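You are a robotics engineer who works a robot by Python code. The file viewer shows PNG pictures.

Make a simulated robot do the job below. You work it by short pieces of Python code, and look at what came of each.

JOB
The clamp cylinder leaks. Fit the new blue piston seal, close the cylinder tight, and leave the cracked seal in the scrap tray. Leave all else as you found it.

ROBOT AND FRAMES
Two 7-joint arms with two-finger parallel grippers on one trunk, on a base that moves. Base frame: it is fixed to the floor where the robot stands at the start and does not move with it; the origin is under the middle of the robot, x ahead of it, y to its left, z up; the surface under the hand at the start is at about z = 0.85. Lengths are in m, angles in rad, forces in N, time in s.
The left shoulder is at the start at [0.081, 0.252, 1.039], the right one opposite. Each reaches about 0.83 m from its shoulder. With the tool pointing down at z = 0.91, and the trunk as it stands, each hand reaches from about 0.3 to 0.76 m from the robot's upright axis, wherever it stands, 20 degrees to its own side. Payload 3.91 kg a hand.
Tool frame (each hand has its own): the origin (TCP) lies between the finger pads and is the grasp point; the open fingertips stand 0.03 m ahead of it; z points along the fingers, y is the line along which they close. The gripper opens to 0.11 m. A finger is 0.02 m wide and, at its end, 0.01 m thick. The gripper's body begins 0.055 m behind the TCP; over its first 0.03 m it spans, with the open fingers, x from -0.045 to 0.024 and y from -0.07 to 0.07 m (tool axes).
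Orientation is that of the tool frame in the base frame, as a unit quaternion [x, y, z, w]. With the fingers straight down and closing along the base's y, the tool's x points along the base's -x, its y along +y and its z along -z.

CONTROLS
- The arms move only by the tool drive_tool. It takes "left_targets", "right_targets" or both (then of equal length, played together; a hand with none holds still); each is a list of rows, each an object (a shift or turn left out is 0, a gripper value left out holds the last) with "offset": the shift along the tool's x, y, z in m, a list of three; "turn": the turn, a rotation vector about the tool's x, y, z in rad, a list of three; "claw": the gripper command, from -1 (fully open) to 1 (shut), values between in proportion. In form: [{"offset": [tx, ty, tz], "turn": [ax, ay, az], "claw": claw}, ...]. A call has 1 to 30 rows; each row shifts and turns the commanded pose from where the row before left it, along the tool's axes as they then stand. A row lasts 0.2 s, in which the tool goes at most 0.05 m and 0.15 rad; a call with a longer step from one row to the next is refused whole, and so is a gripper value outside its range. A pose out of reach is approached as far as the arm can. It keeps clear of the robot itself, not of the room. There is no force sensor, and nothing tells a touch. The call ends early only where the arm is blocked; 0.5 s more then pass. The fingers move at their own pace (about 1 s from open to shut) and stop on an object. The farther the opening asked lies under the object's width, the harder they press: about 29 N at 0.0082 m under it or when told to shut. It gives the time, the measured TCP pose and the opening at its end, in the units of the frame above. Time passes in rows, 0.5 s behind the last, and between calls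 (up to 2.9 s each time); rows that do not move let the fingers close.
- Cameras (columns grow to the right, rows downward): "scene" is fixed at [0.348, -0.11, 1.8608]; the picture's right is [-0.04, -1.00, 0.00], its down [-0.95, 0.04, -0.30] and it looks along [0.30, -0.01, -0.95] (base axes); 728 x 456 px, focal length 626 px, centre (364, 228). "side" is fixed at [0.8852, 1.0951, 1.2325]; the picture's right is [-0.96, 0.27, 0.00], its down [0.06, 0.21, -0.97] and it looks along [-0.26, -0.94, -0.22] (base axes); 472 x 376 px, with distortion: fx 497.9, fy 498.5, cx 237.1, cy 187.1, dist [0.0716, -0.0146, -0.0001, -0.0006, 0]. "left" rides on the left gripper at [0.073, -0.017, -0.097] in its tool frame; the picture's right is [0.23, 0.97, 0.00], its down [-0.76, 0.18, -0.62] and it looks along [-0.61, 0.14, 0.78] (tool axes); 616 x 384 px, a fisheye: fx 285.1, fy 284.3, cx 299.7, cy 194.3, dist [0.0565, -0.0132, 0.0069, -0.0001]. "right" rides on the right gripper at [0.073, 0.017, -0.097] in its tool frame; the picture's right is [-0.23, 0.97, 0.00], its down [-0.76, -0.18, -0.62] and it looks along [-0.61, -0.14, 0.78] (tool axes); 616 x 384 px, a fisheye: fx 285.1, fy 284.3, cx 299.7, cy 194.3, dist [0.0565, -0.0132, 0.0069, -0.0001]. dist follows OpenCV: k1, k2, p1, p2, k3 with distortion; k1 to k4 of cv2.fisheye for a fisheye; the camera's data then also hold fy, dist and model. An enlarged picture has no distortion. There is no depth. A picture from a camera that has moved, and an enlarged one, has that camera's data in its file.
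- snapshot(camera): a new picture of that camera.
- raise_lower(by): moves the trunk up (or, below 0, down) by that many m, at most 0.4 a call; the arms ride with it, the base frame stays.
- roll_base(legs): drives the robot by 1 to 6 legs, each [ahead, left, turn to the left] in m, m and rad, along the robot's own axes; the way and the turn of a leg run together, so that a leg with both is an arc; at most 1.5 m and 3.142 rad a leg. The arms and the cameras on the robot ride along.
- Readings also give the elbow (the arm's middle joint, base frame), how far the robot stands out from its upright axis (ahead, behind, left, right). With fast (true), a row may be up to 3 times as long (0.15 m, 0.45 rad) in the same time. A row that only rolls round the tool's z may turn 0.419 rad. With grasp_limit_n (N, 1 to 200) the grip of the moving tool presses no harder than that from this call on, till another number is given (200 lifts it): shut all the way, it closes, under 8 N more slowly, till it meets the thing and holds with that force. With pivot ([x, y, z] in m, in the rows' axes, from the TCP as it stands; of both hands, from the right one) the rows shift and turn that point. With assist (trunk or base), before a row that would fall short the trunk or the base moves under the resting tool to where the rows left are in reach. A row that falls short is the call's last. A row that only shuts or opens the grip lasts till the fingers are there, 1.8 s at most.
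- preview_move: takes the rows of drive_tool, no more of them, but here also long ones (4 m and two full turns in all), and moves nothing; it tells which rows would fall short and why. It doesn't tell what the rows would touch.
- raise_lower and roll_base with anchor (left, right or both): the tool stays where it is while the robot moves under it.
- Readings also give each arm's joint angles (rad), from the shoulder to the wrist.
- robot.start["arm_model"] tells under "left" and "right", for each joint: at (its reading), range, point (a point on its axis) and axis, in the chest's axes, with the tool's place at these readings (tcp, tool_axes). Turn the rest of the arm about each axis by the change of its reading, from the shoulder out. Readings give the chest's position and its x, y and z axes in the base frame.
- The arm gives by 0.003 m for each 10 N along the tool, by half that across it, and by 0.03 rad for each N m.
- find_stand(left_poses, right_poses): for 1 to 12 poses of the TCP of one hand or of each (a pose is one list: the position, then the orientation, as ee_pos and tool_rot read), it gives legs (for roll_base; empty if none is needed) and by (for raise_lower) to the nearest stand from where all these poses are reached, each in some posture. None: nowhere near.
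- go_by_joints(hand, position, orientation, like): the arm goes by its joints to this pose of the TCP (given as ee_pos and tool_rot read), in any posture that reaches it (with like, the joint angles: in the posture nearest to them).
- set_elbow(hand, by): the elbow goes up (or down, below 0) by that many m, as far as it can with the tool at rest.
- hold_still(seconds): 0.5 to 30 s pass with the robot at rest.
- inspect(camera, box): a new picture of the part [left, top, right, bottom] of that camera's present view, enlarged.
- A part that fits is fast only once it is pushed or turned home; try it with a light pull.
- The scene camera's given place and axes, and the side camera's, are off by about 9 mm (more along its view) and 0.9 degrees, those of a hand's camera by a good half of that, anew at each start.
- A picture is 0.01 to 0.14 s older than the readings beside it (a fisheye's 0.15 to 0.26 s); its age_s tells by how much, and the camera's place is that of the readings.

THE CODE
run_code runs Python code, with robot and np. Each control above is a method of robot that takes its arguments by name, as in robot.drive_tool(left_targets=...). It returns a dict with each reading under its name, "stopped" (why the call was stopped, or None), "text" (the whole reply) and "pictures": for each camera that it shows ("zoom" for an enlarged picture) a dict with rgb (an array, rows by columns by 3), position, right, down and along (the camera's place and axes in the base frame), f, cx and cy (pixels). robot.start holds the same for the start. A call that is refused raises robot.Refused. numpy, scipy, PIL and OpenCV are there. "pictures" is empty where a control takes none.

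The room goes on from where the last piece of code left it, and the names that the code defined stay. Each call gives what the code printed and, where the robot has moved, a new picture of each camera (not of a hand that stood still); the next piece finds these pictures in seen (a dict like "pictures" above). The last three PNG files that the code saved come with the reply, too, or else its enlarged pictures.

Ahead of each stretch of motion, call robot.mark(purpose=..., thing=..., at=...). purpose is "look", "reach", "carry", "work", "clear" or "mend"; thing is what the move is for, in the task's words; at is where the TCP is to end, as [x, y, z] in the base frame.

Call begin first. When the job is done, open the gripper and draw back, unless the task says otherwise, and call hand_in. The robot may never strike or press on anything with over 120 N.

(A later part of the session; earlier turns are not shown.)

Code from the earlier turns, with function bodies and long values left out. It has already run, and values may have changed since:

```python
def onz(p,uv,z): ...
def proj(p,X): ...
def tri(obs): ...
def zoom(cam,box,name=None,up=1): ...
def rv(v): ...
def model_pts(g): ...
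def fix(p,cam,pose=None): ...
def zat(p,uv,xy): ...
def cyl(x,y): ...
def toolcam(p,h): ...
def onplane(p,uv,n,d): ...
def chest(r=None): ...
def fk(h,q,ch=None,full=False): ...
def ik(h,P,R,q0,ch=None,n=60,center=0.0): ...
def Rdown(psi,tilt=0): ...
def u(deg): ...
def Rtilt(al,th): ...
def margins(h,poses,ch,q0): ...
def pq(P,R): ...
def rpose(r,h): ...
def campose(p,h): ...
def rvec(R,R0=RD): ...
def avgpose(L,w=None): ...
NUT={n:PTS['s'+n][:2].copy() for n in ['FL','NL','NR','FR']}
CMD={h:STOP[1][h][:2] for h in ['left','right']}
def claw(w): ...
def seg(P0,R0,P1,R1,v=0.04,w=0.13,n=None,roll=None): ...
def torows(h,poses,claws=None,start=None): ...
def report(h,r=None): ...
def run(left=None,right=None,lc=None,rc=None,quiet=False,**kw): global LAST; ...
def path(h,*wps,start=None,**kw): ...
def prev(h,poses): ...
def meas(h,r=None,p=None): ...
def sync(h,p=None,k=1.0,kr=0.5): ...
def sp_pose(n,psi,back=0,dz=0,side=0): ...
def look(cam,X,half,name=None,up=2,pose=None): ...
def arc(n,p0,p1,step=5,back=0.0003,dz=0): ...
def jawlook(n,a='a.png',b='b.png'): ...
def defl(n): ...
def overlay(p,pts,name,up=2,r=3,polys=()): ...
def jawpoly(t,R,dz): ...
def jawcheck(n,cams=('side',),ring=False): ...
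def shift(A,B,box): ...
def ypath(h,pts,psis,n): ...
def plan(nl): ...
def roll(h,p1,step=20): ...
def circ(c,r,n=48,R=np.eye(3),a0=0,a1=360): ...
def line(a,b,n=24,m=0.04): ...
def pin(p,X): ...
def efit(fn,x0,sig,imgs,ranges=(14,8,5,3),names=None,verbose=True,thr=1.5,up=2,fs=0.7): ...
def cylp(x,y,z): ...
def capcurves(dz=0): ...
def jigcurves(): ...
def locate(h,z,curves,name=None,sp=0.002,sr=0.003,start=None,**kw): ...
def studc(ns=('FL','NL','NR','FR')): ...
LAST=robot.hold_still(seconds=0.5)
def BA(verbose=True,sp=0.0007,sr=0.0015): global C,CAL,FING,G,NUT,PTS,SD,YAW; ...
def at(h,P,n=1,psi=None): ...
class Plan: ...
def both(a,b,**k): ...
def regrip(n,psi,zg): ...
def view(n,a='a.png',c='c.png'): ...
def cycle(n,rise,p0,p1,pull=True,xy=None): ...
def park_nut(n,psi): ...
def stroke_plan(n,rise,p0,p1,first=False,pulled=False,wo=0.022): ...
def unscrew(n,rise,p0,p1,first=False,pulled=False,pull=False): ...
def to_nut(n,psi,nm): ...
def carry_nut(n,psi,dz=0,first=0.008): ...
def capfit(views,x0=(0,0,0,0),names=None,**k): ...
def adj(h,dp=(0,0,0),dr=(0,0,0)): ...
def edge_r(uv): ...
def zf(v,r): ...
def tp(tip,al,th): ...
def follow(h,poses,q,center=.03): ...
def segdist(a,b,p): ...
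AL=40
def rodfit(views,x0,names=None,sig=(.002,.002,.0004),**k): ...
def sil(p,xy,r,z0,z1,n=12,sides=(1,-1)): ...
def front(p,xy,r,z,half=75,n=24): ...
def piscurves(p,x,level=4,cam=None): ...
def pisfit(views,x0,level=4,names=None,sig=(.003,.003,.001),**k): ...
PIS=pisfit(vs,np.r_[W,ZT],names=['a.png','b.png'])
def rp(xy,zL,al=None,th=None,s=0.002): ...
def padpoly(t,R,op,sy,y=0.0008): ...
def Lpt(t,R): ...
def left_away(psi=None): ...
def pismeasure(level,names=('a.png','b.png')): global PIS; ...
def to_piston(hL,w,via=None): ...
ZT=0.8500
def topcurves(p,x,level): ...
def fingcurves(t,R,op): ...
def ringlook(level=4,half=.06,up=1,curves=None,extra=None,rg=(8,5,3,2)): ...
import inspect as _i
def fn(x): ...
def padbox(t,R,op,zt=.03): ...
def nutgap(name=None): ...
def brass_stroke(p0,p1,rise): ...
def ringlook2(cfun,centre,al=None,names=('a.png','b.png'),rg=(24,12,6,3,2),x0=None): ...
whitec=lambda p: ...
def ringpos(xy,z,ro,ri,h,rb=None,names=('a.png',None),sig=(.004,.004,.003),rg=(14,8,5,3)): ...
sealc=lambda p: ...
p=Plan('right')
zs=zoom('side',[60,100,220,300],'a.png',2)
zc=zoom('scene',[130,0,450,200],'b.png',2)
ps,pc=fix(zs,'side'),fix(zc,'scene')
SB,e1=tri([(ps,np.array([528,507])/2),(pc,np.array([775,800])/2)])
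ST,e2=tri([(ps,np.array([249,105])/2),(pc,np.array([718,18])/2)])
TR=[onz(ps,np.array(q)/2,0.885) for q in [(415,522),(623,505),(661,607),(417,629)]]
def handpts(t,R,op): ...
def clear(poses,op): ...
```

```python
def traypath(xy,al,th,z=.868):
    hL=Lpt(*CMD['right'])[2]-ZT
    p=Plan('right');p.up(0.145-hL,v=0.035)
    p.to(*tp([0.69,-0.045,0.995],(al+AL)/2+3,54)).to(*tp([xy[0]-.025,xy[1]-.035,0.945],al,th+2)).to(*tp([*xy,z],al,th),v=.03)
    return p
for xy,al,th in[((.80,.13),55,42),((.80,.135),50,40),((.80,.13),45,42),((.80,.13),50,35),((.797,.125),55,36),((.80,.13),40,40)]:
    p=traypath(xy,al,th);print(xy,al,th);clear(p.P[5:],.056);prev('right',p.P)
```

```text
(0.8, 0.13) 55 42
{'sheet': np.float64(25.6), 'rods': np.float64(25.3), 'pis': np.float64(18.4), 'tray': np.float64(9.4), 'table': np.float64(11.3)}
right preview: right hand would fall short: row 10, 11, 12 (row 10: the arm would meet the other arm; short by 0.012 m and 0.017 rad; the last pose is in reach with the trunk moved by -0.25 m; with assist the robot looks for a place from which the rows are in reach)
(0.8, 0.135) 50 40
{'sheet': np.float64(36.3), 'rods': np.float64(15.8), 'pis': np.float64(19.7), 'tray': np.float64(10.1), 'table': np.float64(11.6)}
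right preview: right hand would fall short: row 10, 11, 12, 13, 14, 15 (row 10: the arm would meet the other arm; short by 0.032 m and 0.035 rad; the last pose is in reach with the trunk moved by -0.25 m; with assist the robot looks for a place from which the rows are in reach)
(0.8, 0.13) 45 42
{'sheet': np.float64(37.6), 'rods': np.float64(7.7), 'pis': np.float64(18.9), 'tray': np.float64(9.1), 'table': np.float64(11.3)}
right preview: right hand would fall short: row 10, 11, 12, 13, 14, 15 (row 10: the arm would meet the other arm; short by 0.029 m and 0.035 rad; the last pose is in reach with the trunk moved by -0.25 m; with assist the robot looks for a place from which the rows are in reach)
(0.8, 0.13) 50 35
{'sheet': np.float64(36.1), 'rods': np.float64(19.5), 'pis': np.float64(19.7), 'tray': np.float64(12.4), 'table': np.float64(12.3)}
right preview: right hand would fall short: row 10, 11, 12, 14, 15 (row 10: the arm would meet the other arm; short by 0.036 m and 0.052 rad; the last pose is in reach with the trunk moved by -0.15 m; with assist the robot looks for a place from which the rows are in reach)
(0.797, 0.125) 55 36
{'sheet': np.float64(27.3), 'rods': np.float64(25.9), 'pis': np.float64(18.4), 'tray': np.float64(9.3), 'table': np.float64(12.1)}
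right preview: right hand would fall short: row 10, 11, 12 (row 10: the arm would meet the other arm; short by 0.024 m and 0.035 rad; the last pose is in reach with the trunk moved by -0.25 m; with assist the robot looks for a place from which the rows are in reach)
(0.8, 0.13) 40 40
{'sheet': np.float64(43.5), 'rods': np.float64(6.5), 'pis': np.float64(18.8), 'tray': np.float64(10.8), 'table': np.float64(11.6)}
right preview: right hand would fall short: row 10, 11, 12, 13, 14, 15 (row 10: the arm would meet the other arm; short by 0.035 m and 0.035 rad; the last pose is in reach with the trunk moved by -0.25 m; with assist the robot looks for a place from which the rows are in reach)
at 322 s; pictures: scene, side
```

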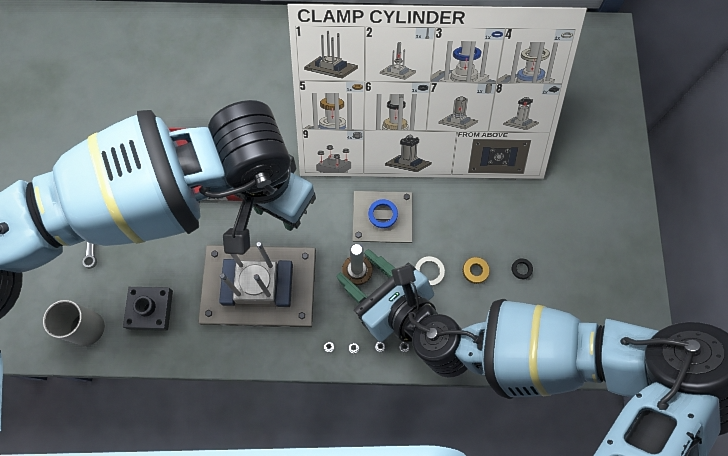

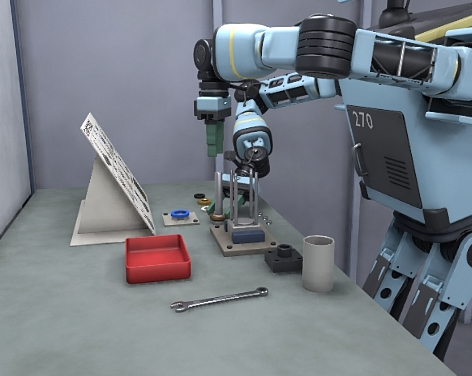

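```python
hL=Lpt(*CMD['right'])[2]-ZT
a=Plan('right');a.up(0.145-hL,v=0.028)
b=Plan('left');b.yaw_to([0.60,0.215,1.095],-20,v=.045)
prev('left',b.P)
TD=tp([.80,.13,.868],55,40)
robot.mark(purpose='carry',thing='cracked seal',at=list(map(float,TD[0])))
both(a,b)
p=Plan('right');p.to(*tp([0.70,-0.045,0.99],51,53)).to(*tp([.778,.095,0.945],55,42)).to(*tp([.80,.13,.885],55,40),v=.03).to(*TD,n=1).wait()
clear(p.P,.056)
rows=torows('right',p.P);txt=robot.preview_move(right_targets=rows)['text'];print(txt)
if 'every row' in txt:
    p.go()
    look('side',[.80,.13,.88],.12,'a.png');look('scene',[.79,.12,.88],.14,'b.png');zoom('right',[150,20,460,300],'c.png',2)
```

```text
left preview: every row is in reach
left t=324.4 cmd=[0.6   0.215 1.095] err_mm=[-1.7467 -0.8099  1.7389] rot_mrad=[2.1 1.2 2.3] open=0.0364 q=[ 2.114  0.791 -1.679  1.845 -1.384  1.592 -2.442] stopped=None
right t=324.4 cmd=[ 0.5886 -0.1249  1.0184] err_mm=[1.1509 0.1735 0.8637] rot_mrad=[ 1.   0.2 -2.6] open=0.0478 q=[ 2.073  0.906 -2.19   2.314  0.099 -0.646 -1.555] stopped=None
{'sheet': np.float64(27.3), 'rods': np.float64(29.9), 'pis': np.float64(17.6), 'tray': np.float64(10.6), 'table': np.float64(11.6)}
every row is in reach
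right t=327.6 cmd=[0.7889 0.1142 0.891 ] err_mm=[1.3915 0.0754 0.5753] rot_mrad=[ 7.8 -2.6  2.2] open=0.0478 q=[ 1.763 -0.311 -2.524  0.464 -0.246  0.48  -0.71 ] stopped=None
at 328 s; pictures: scene, right, left, side, a.png, b.png, c.png
```

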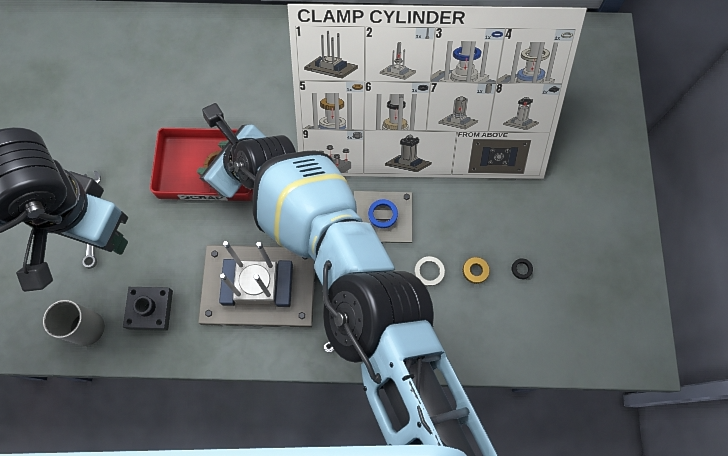

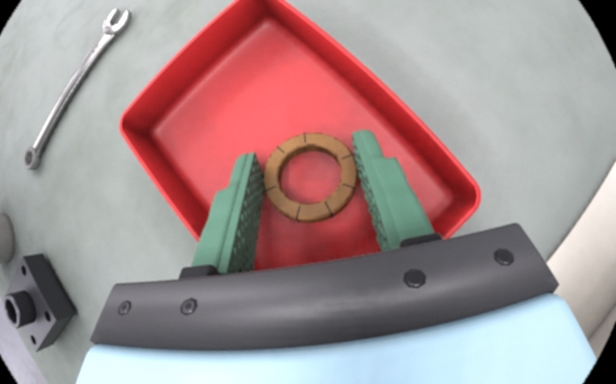

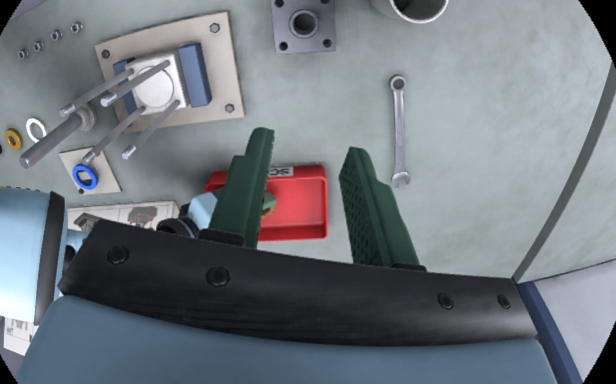

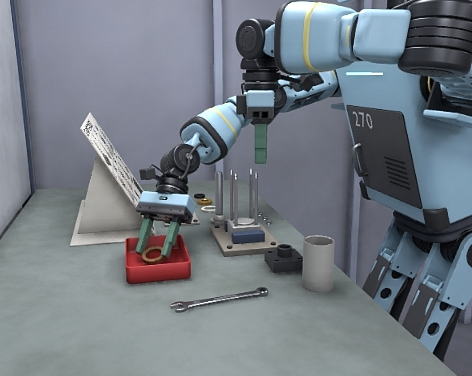

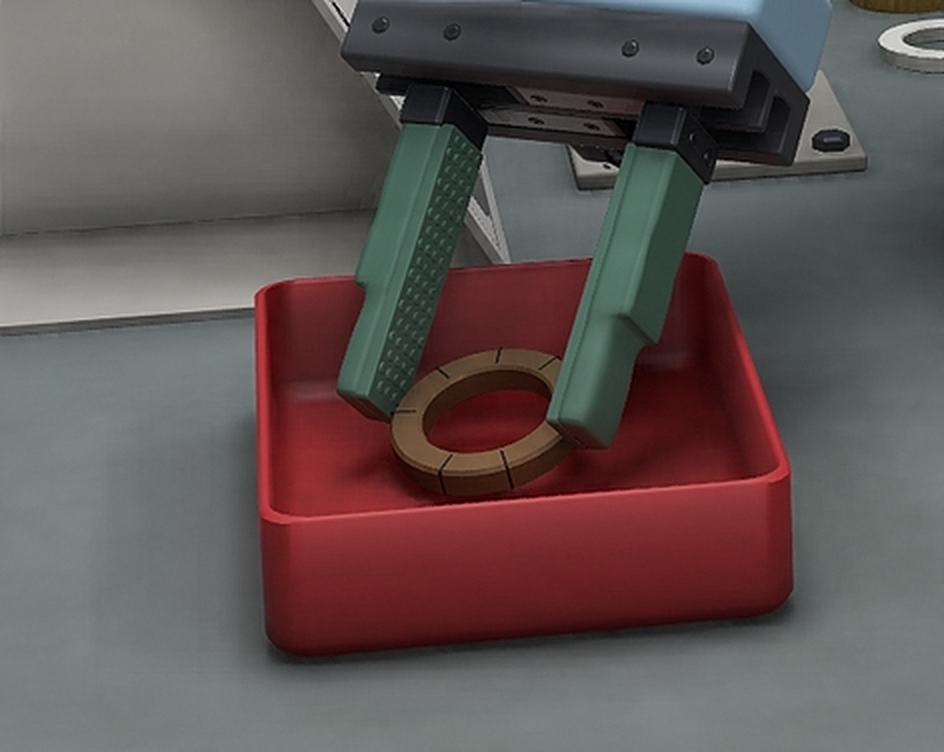

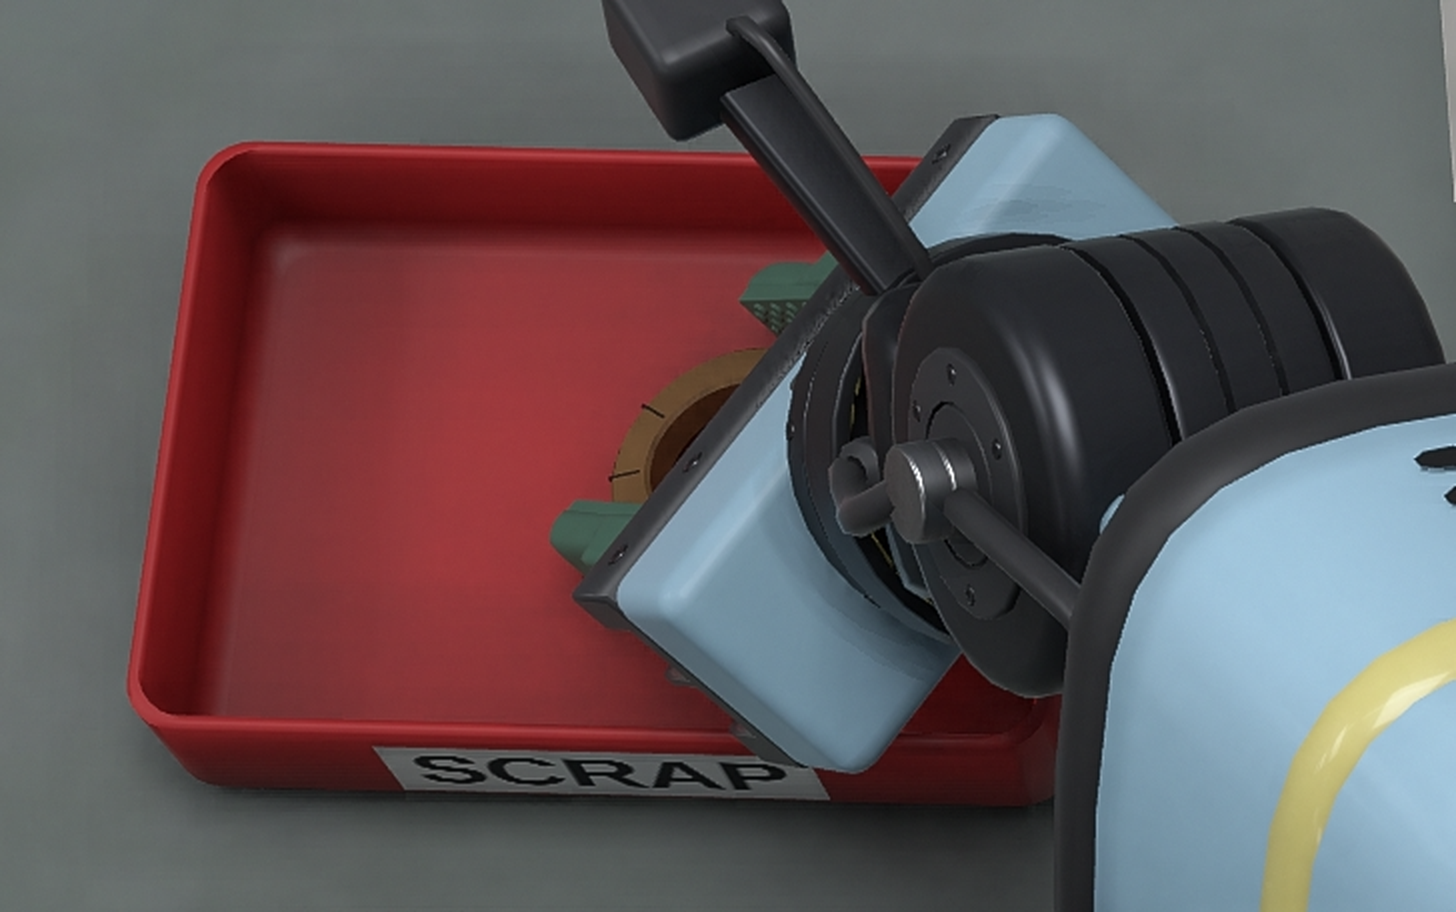

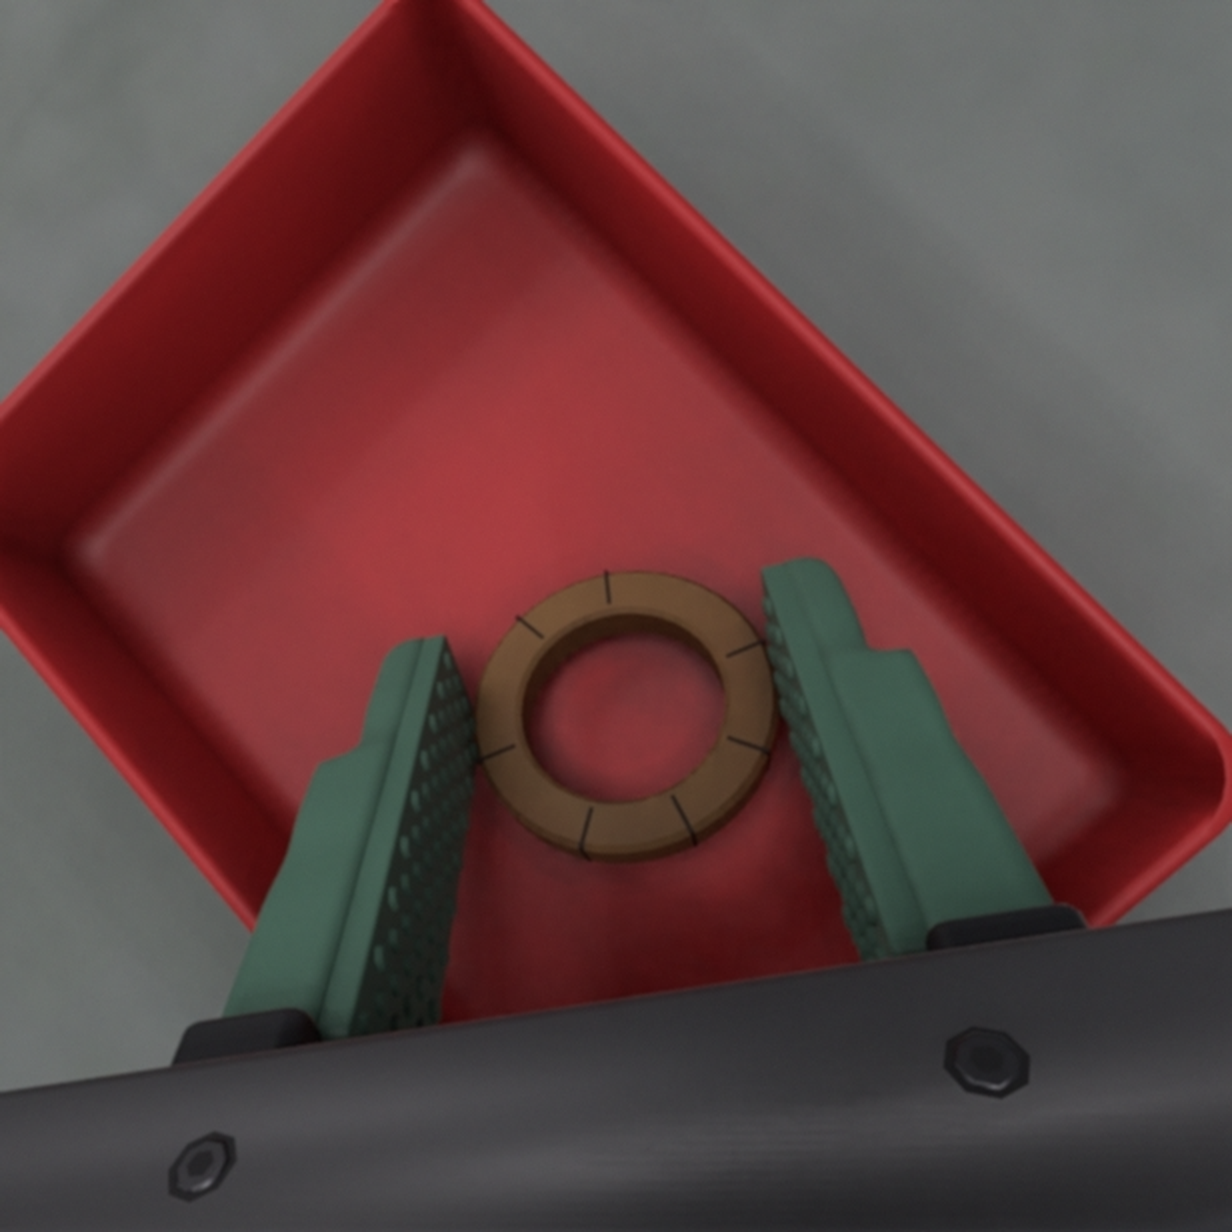

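```python
zc=fix(look('scene',[.697,-.158,.871],.05),'scene')
BL=efit(lambda x:[(zc,[circ(x,.0238),circ(x,.0172)])],[.697,-.158,.871],(.004,.004,.0002),[zc],names=['a.png']);print(BL)
AB=50
p=Plan('right');p.grip(claw(0.056)).to(*tp([.795,.123,.905],55,40),n=1).to(*tp([.778,.095,0.955],55,42),c=claw(.064)).to(*tp([0.725,-0.05,0.975],53,53)).to(*rp(BL[:2]+[.008,.02],0.935,AB)).to(*rp(BL,0.869,AB),v=.035).wait()
clear(p.P[:2],.056);clear(p.P[2:],.064)
txt=robot.preview_move(right_targets=torows('right',p.P))['text'];print(txt,len(p.P))
```

```text
efit inliers 31 of 52 / 96
[ 0.697  -0.1573  0.871 ]
{'sheet': np.float64(27.3), 'rods': np.float64(52.7), 'pis': np.float64(111.8), 'tray': np.float64(10.6), 'table': np.float64(11.6)}
{'sheet': np.float64(40.2), 'rods': np.float64(36.2), 'pis': np.float64(-5.2), 'tray': np.float64(37.9), 'table': np.float64(18.7)}
every row is in reach 14
at 328 s; pictures: scene, side, a.png
```

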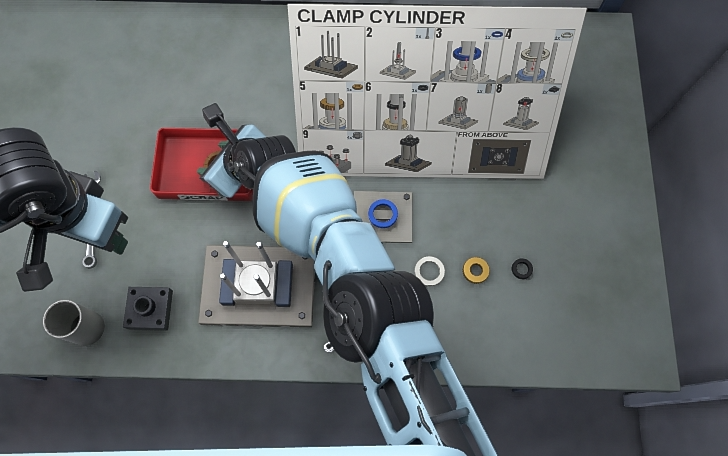

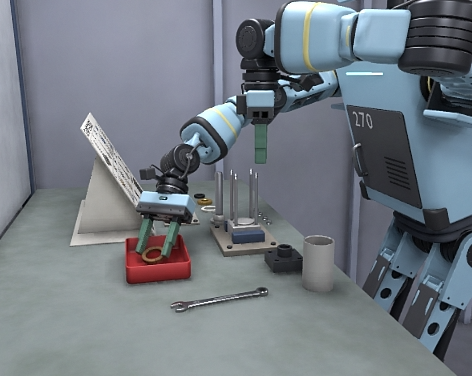

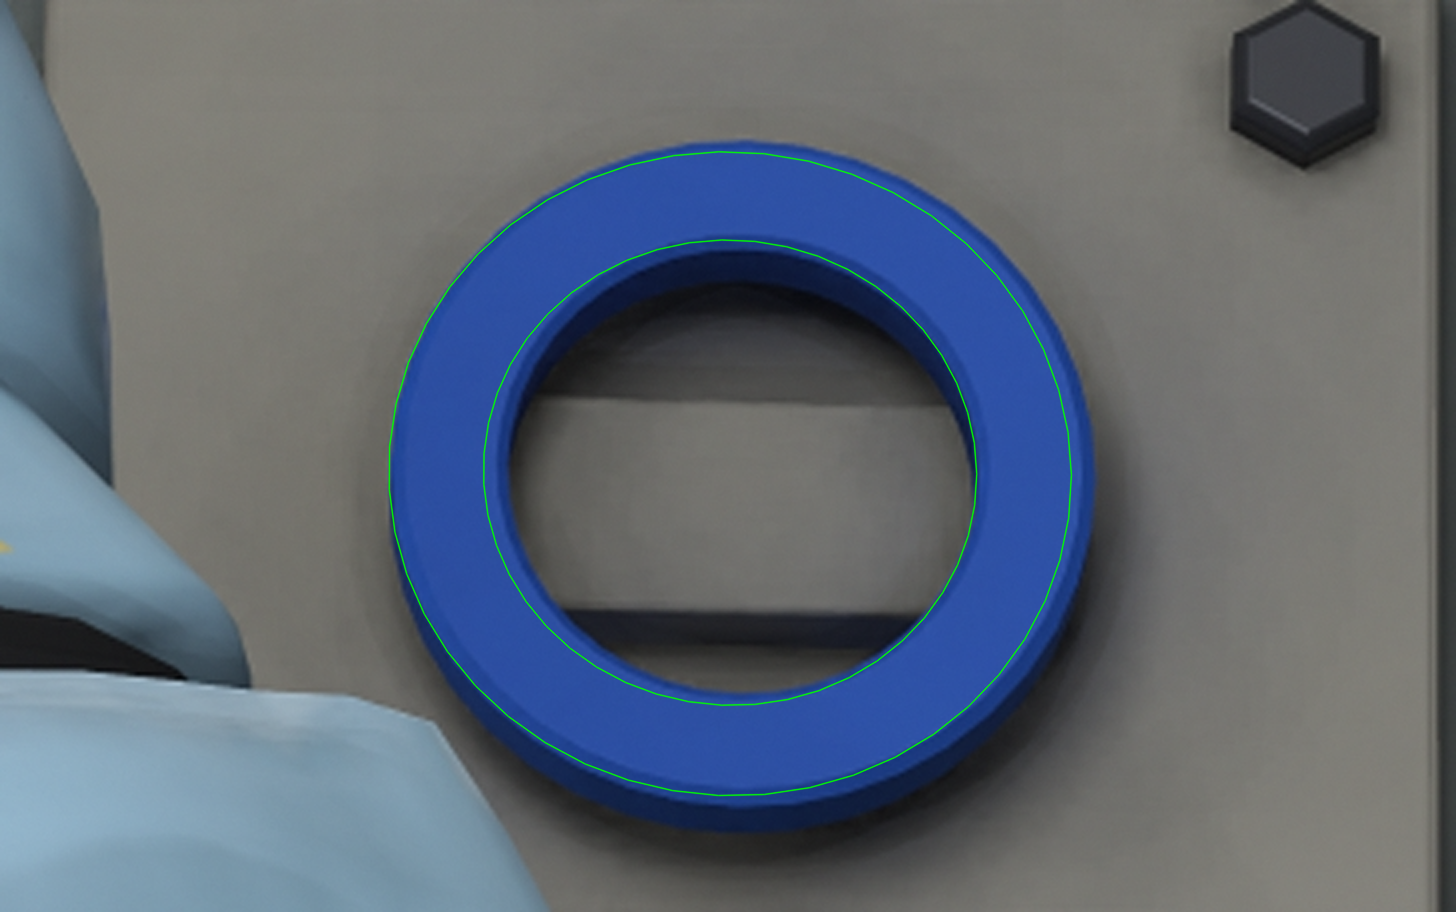

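```python
BL=np.array([0.6972,-0.1581,0.871])
p=Plan('right');p.grip(claw(0.056)).to(*tp([.795,.123,.905],55,40),n=1).to(*tp([.778,.095,0.955],55,42),c=claw(.064)).to(*tp([0.735,-0.04,0.995],53,51)).to(*rp(BL[:2]+[.014,-.004],0.965,AB)).to(*rp(BL[:2]+[.004,-.004],0.91,AB)).to(*rp(BL,0.867,AB),v=.025).wait()
clear(p.P[2:],.064)
txt=robot.preview_move(right_targets=torows('right',p.P))['text'];print(txt,len(p.P))
for q in p.P[2:]: clear([q],.064)
```

```text
{'sheet': np.float64(40.1), 'rods': np.float64(37.8), 'pis': np.float64(11.6), 'tray': np.float64(37.9), 'table': np.float64(16.7)}
every row is in reach 17
{'sheet': np.float64(40.2), 'rods': np.float64(50.9), 'pis': np.float64(128.2), 'tray': np.float64(37.9), 'table': np.float64(73.4)}
{'sheet': np.float64(56.9), 'rods': np.float64(41.3), 'pis': np.float64(128.6), 'tray': np.float64(60.5), 'table': np.float64(98.3)}
{'sheet': np.float64(54.1), 'rods': np.float64(37.8), 'pis': np.float64(102.7), 'tray': np.float64(70.0), 'table': np.float64(108.0)}
{'sheet': np.float64(46.3), 'rods': np.float64(46.8), 'pis': np.float64(79.6), 'tray': np.float64(81.7), 'table': np.float64(117.7)}
{'sheet': np.float64(57.7), 'rods': np.float64(60.5), 'pis': np.float64(58.6), 'tray': np.float64(103.2), 'table': np.float64(127.4)}
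{'sheet': np.float64(72.0), 'rods': np.float64(84.1), 'pis': np.float64(41.3), 'tray': np.float64(131.2), 'table': np.float64(137.2)}
{'sheet': np.float64(73.4), 'rods': np.float64(104.6), 'pis': np.float64(17.3), 'tray': np.float64(147.2), 'table': np.float64(131.5)}
{'sheet': np.float64(74.9), 'rods': np.float64(123.2), 'pis': np.float64(11.6), 'tray': np.float64(166.8), 'table': np.float64(125.9)}
{'sheet': np.float64(76.4), 'rods': np.float64(143.5), 'pis': np.float64(32.4), 'tray': np.float64(188.6), 'table': np.float64(120.3)}
{'sheet': np.float64(78.0), 'rods': np.float64(165.6), 'pis': np.float64(55.0), 'tray': np.float64(211.9), 'table': np.float64(114.7)}
{'sheet': np.float64(68.3), 'rods': np.float64(163.3), 'pis': np.float64(44.4), 'tray': np.float64(202.1), 'table': np.float64(87.2)}
{'sheet': np.float64(58.6), 'rods': np.float64(161.0), 'pis': np.float64(37.0), 'tray': np.float64(195.8), 'table': np.float64(59.7)}
{'sheet': np.float64(49.4), 'rods': np.float64(158.4), 'pis': np.float64(34.6), 'tray': np.float64(191.0), 'table': np.float64(38.2)}
{'sheet': np.float64(40.1), 'rods': np.float64(155.7), 'pis': np.float64(32.3), 'tray': np.float64(188.6), 'table': np.float64(16.7)}
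{'sheet': np.float64(40.1), 'rods': np.float64(155.7), 'pis': np.float64(32.3), 'tray': np.float64(188.6), 'table': np.float64(16.7)}
at 328 s; pictures: scene, side
```

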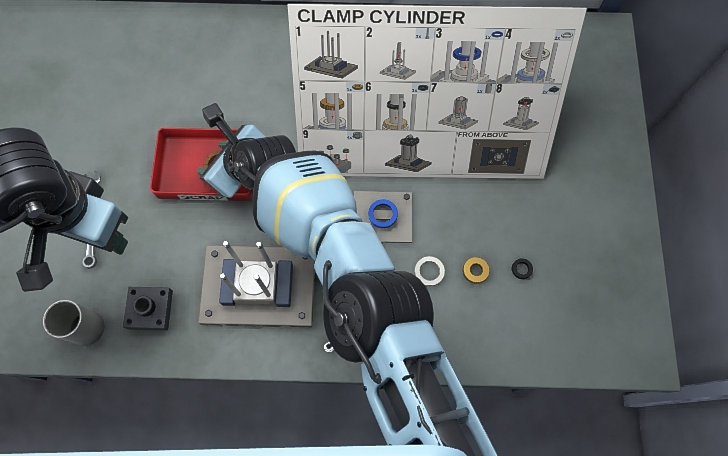

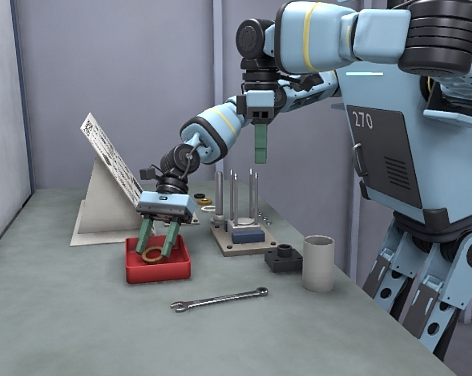

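```python
p=Plan('right');p.grip(claw(0.056)).to(*tp([.795,.123,.905],55,40),n=1)
q=Plan('right');q.cur=p.cur
q.to(*tp([.778,.095,0.955],55,42),c=claw(.064)).to(*tp([0.755,-0.04,0.998],53,50)).to(*rp(BL[:2]+[.028,-.004],0.97,AB)).to(*rp(BL[:2]+[.006,-.004],0.91,AB)).to(*rp(BL,0.8665,AB),v=.025).wait()
clear(q.P,.064)
txt=robot.preview_move(right_targets=torows('right',p.P+q.P))['text'];print(txt)
assert 'every row' in txt
robot.mark(purpose='clear',thing='cracked seal',at=list(map(float,p.P[-1][0])))
p.go()
robot.mark(purpose='reach',thing='new blue piston seal',at=list(map(float,q.P[-1][0])))
q.go()
look('side',BL,.06,'c.png')
bluec=lambda p:[circ(BL,.0235),circ(BL,.0175)]
d=ringlook2(bluec,BL,AB)
```

```text
{'sheet': np.float64(39.1), 'rods': np.float64(41.3), 'pis': np.float64(24.2), 'tray': np.float64(37.9), 'table': np.float64(16.2)}
every row is in reach
right t=328.9 cmd=[0.7839 0.1072 0.928 ] err_mm=[ 3.1281 -0.0636  1.6642] rot_mrad=[-1.5  0.9 -2.2] open=0.0557 q=[ 1.902 -0.215 -2.395  0.707 -0.506  0.435 -0.504] stopped=None
right t=332.8 cmd=[ 0.6849 -0.1728  0.8899] err_mm=[0.8734 0.3986 0.9629] rot_mrad=[1.  1.  0.2] open=0.0637 q=[ 1.719  0.84  -2.061  1.686 -1.072 -0.08  -0.67 ] stopped=None
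efit inliers 39 of 47 / 96
efit inliers 50 of 51 / 62
cmd   h 16.50 s 2.00 left -0.00
hand  h 15.38 s 3.15 left 0.40
side  h 17.21 s 2.19 left 0.22
comb  h 17.22 s 2.24 left 0.23  side lateral resid 0.01
comb-cmd mm [-0.023   0.3303  0.7208] rot [0.0933 0.8675 0.0903]
at 333 s; pictures: scene, right, side, c.png, a.png, b.png
```

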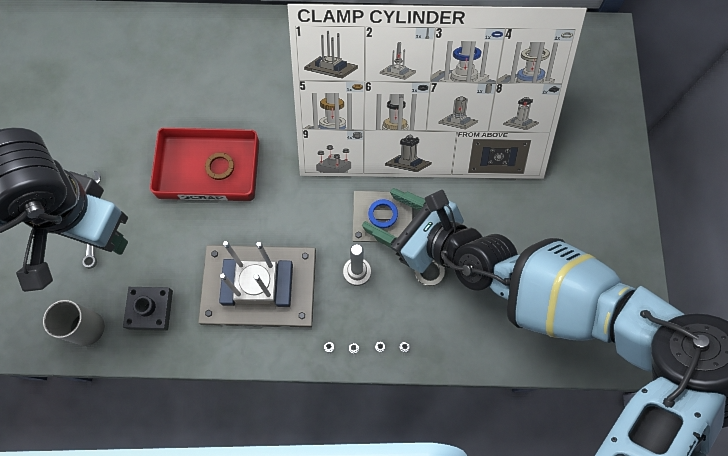

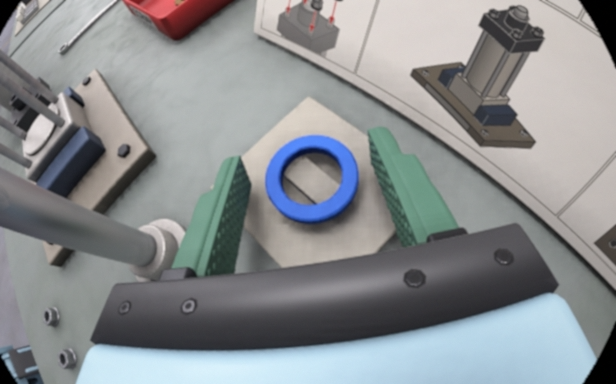

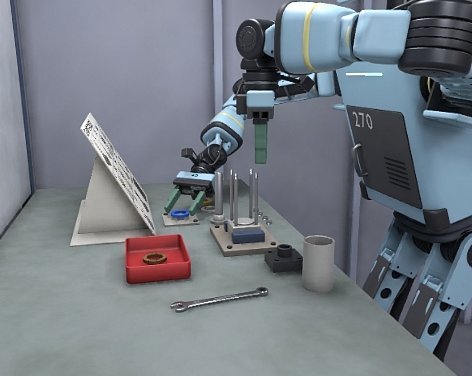

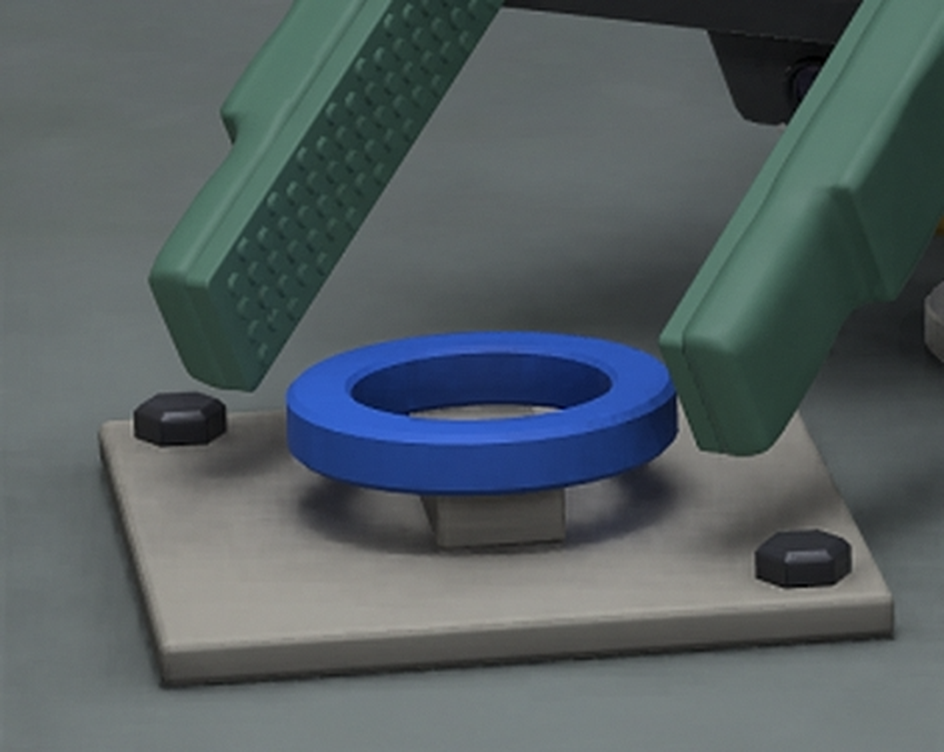

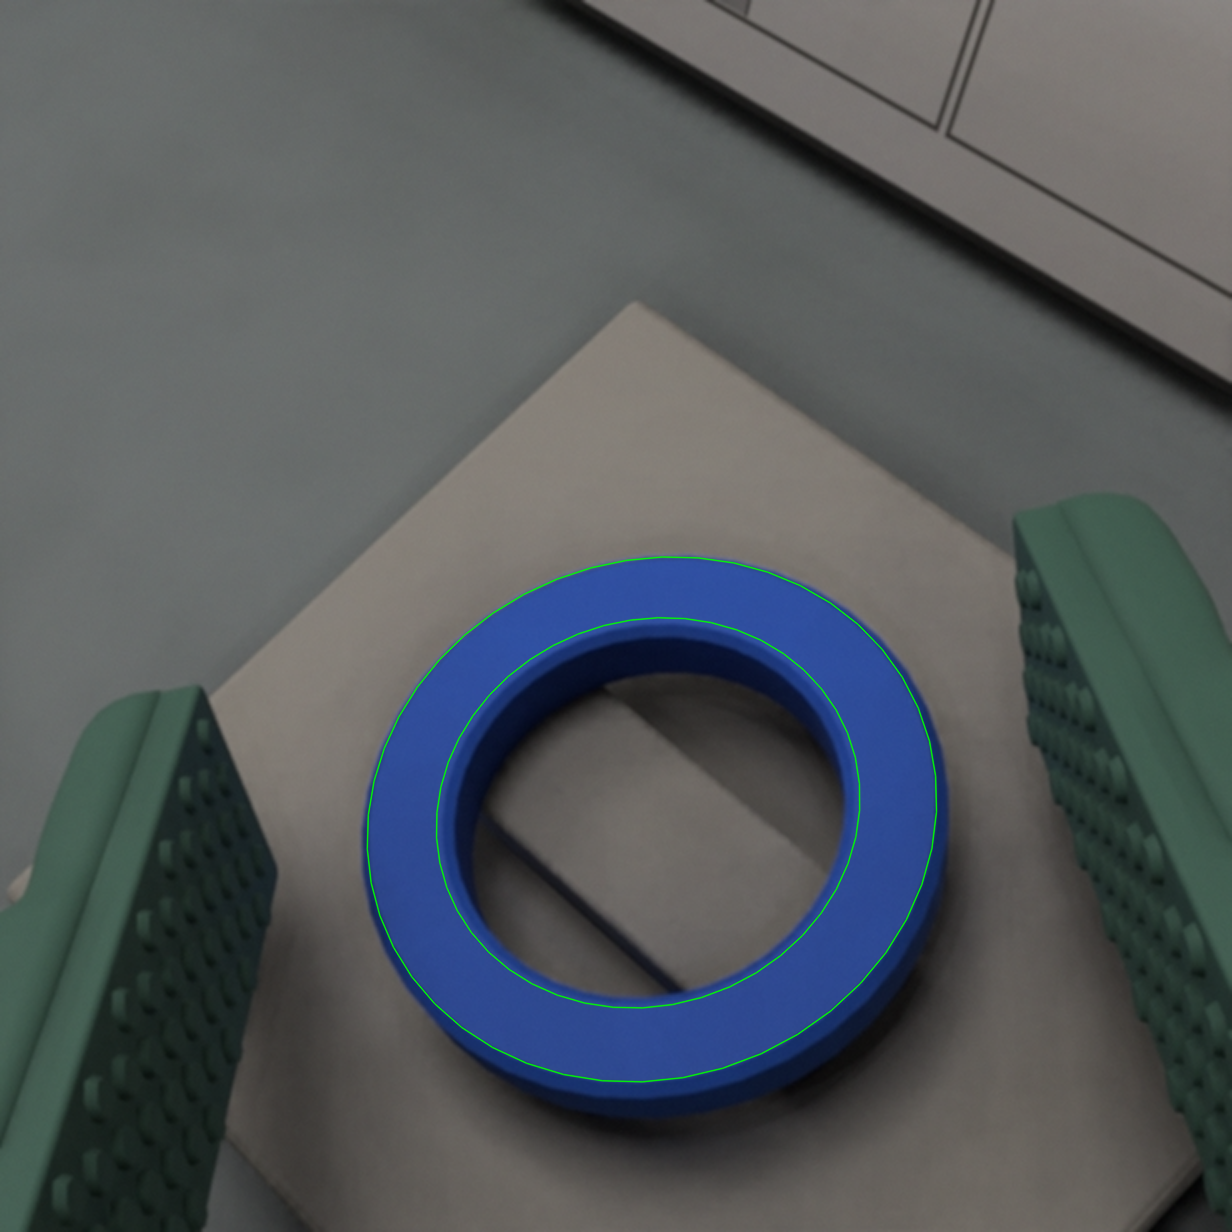

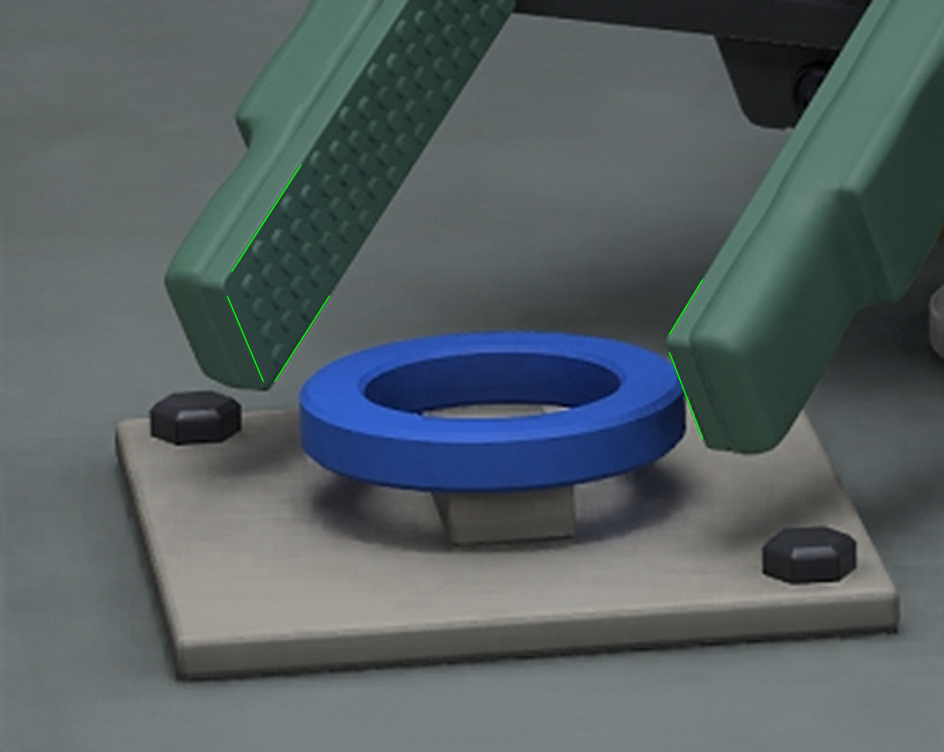

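```python
x=ringpos(BL[:2],.863,.0235,.0175,.008,.02455,names=(None,None),sig=(.0005,.0005,.002),rg=(8,5,3))
assert abs(x[2]-.863)<.0015
adj('right',d)
p=Plan('right');p.to(*rp(BL,x[2]+.0009,AB,s=.0018),n=1).grip(1);p.go()
look('side',BL,.06,'c.png')
p=Plan('right');p.up(.03,n=2).to(*rp(BL[:2]+[-.008,0],0.985,AB-2),v=.035).to(*rp(PIS[:2]+[.04,-.02],1.0,44)).to(*rp(PIS,ZT+.142),v=.025).wait()
clear(p.P[:-2],.048);prev('right',p.P)
robot.mark(purpose='carry',thing='new blue piston seal',at=list(map(float,rp(PIS,ZT+.009)[0])))
p.go()
look('side',np.r_[PIS[:2],.99],.06,'a.png');zoom('right',[215,60,395,240],'b.png',2);None
```

```text
efit inliers 62 of 112 / 128
ring bottom centre [ 0.6971 -0.1583  0.8638]
right t=333.9 cmd=[ 0.6848 -0.1729  0.8881] err_mm=[ 1.011   0.5912 -0.38  ] rot_mrad=[ 1.1 -0.6 -2.2] open=0.0478 q=[ 1.696  0.841 -2.039  1.677 -1.086 -0.073 -0.67 ] stopped=None
{'sheet': np.float64(52.0), 'rods': np.float64(108.4), 'pis': np.float64(5.8), 'tray': np.float64(192.3), 'table': np.float64(29.5)}
right preview: every row is in reach
right t=336.3 cmd=[ 0.588  -0.1254  1.0154] err_mm=[0.923  1.2349 0.1115] rot_mrad=[-0.5 -0.2 -2.4] open=0.0478 q=[ 2.34   0.723 -2.525  2.318 -0.178 -0.658 -1.098] stopped=None
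at 336 s; pictures: scene, right, side, c.png, a.png, b.png
```

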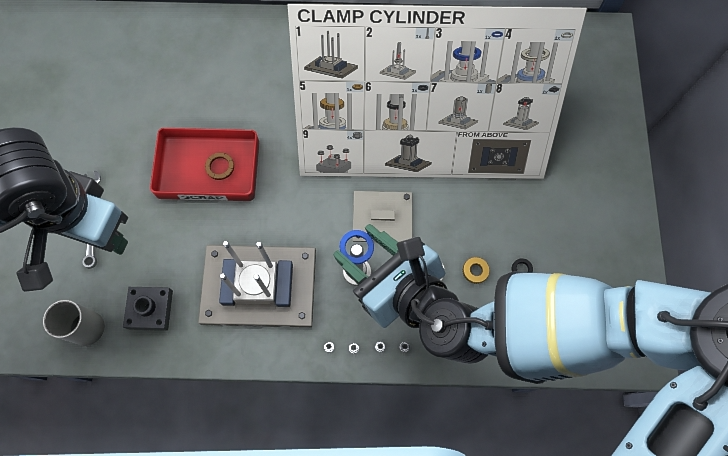

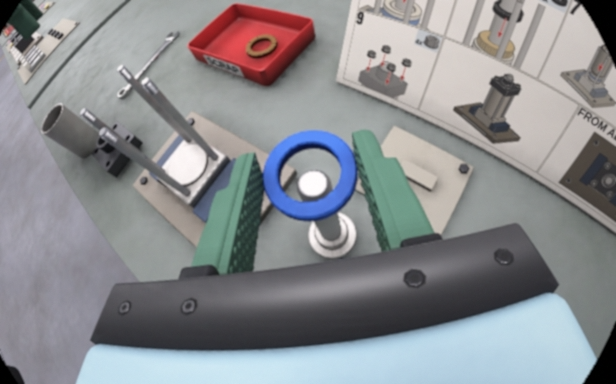

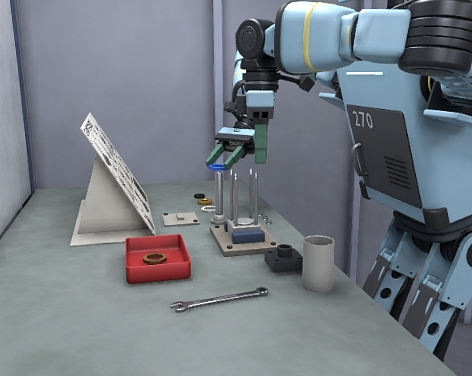

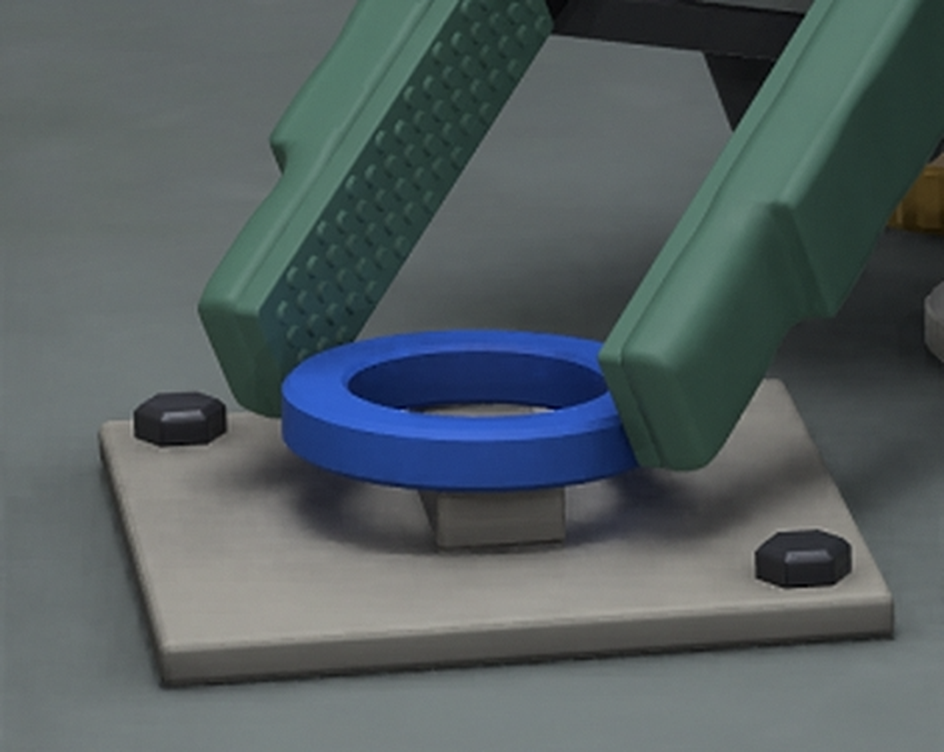

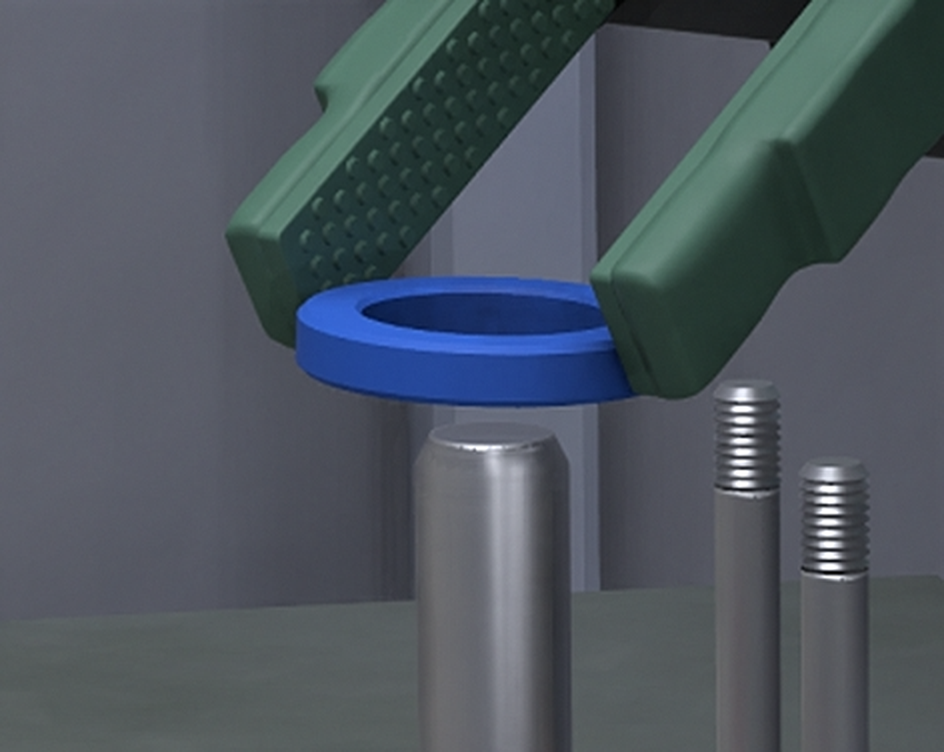

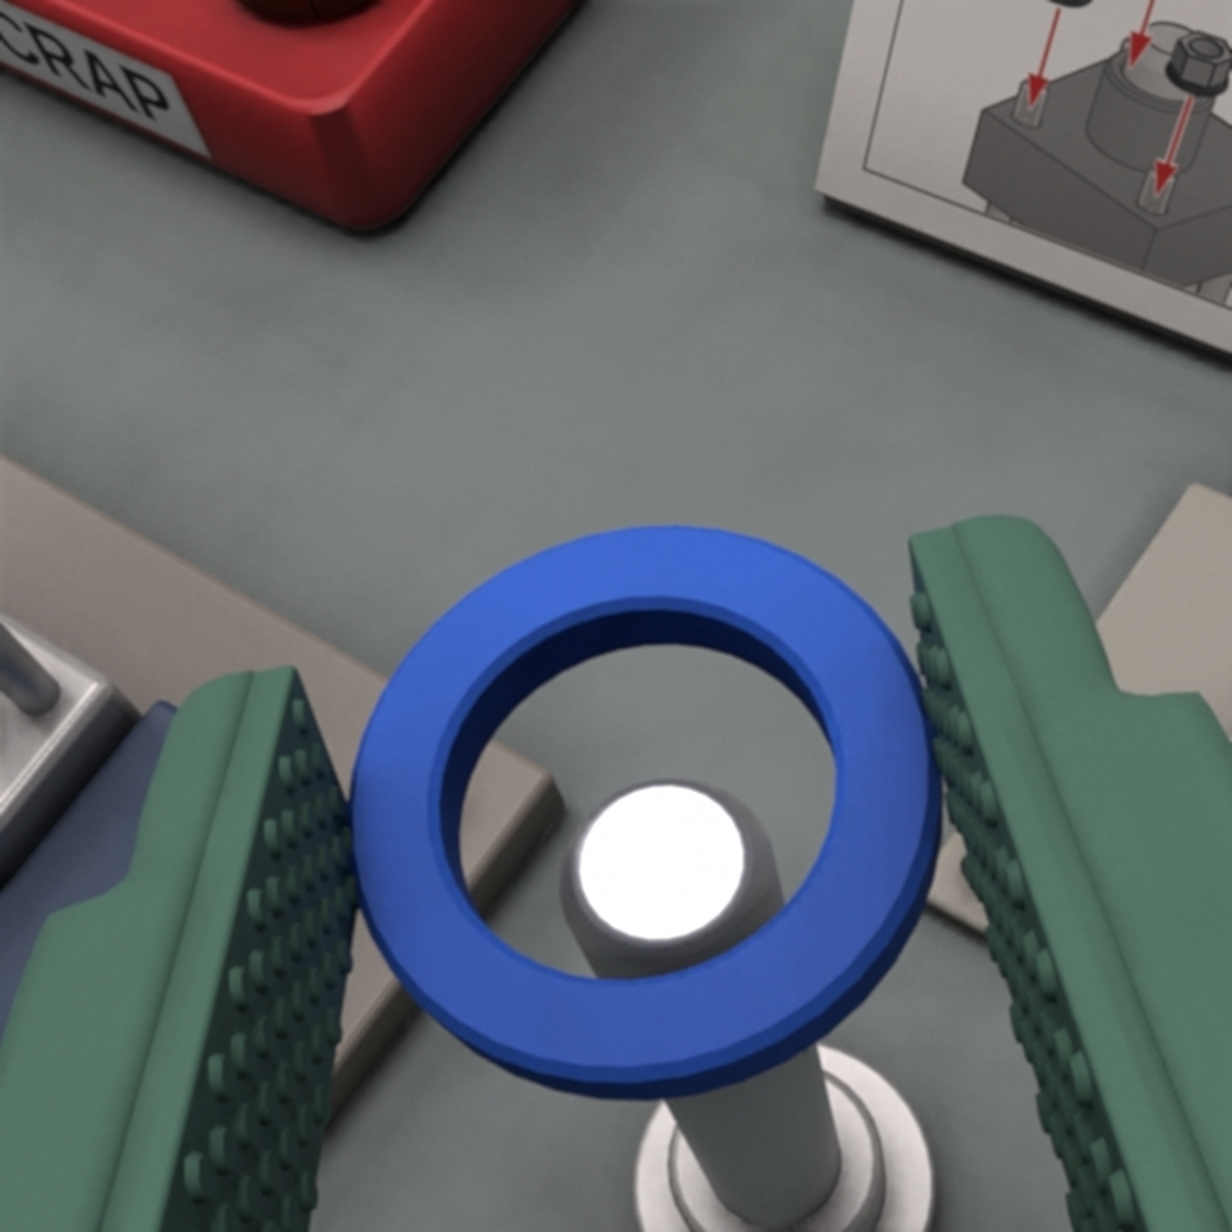

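```python
def tcirc(c,Rm,r,dz,a0=0,a1=360,n=40):
    a=np.radians(np.linspace(a0,a1,n));return c+np.c_[r*np.cos(a),r*np.sin(a),np.full(n,dz)]@Rm.T
def heldfit(c0,ro,rf,h,names=('a.png',None),ri=None,scene=True,rg=(16,8,5,3),bz=0.0008):
    """pose of a held ring from the side (and scene) view: bottom centre and tilt"""
    zs=fix(look('side',np.array(c0)+[0,0,h/2],.06),'side');zc=fix(look('scene',np.array(c0)+[0,0,h],.05),'scene')
    def fn(x):
        Rm=rv([x[3],x[4],0]);c=x[:3]
        cs=[tcirc(c,Rm,ro,bz,0,110,24),tcirc(c,Rm,rf,h,-60,-20,8)]+([tcirc(c,Rm,ri,h,15,105,16)] if ri else [])
        a=np.radians(-13);cs.append(line(c+Rm@[ro*np.cos(a),ro*np.sin(a),.0015],c+Rm@[ro*np.cos(a),ro*np.sin(a),h-.0015],6,0))
        return [(zs,cs),(zc,[tcirc(c,Rm,ro,h-bz,-90,30,24),tcirc(c,Rm,ro,h-bz,190,230,8)])]
    x=efit(fn,np.r_[c0,0,0],[.003]*3+[.05]*2,[zs,zc],names=list(names),ranges=rg)
    print('bottom centre rel. piston mm',(x[:3]-np.r_[PIS[:2],ZT])*1e3,'tilt deg',np.degrees(x[3:]));return x
x=heldfit(np.r_[PIS[:2],ZT+.141],.02455,.0240,.008,names=('a.png','b.png'),ri=.0165)
```

```text
efit inliers 72 of 85 / 86
bottom centre rel. piston mm [ -0.011   -0.3281 141.5913] tilt deg [-0.9885 -2.164 ]
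at 336 s; pictures: a.png, b.png
```

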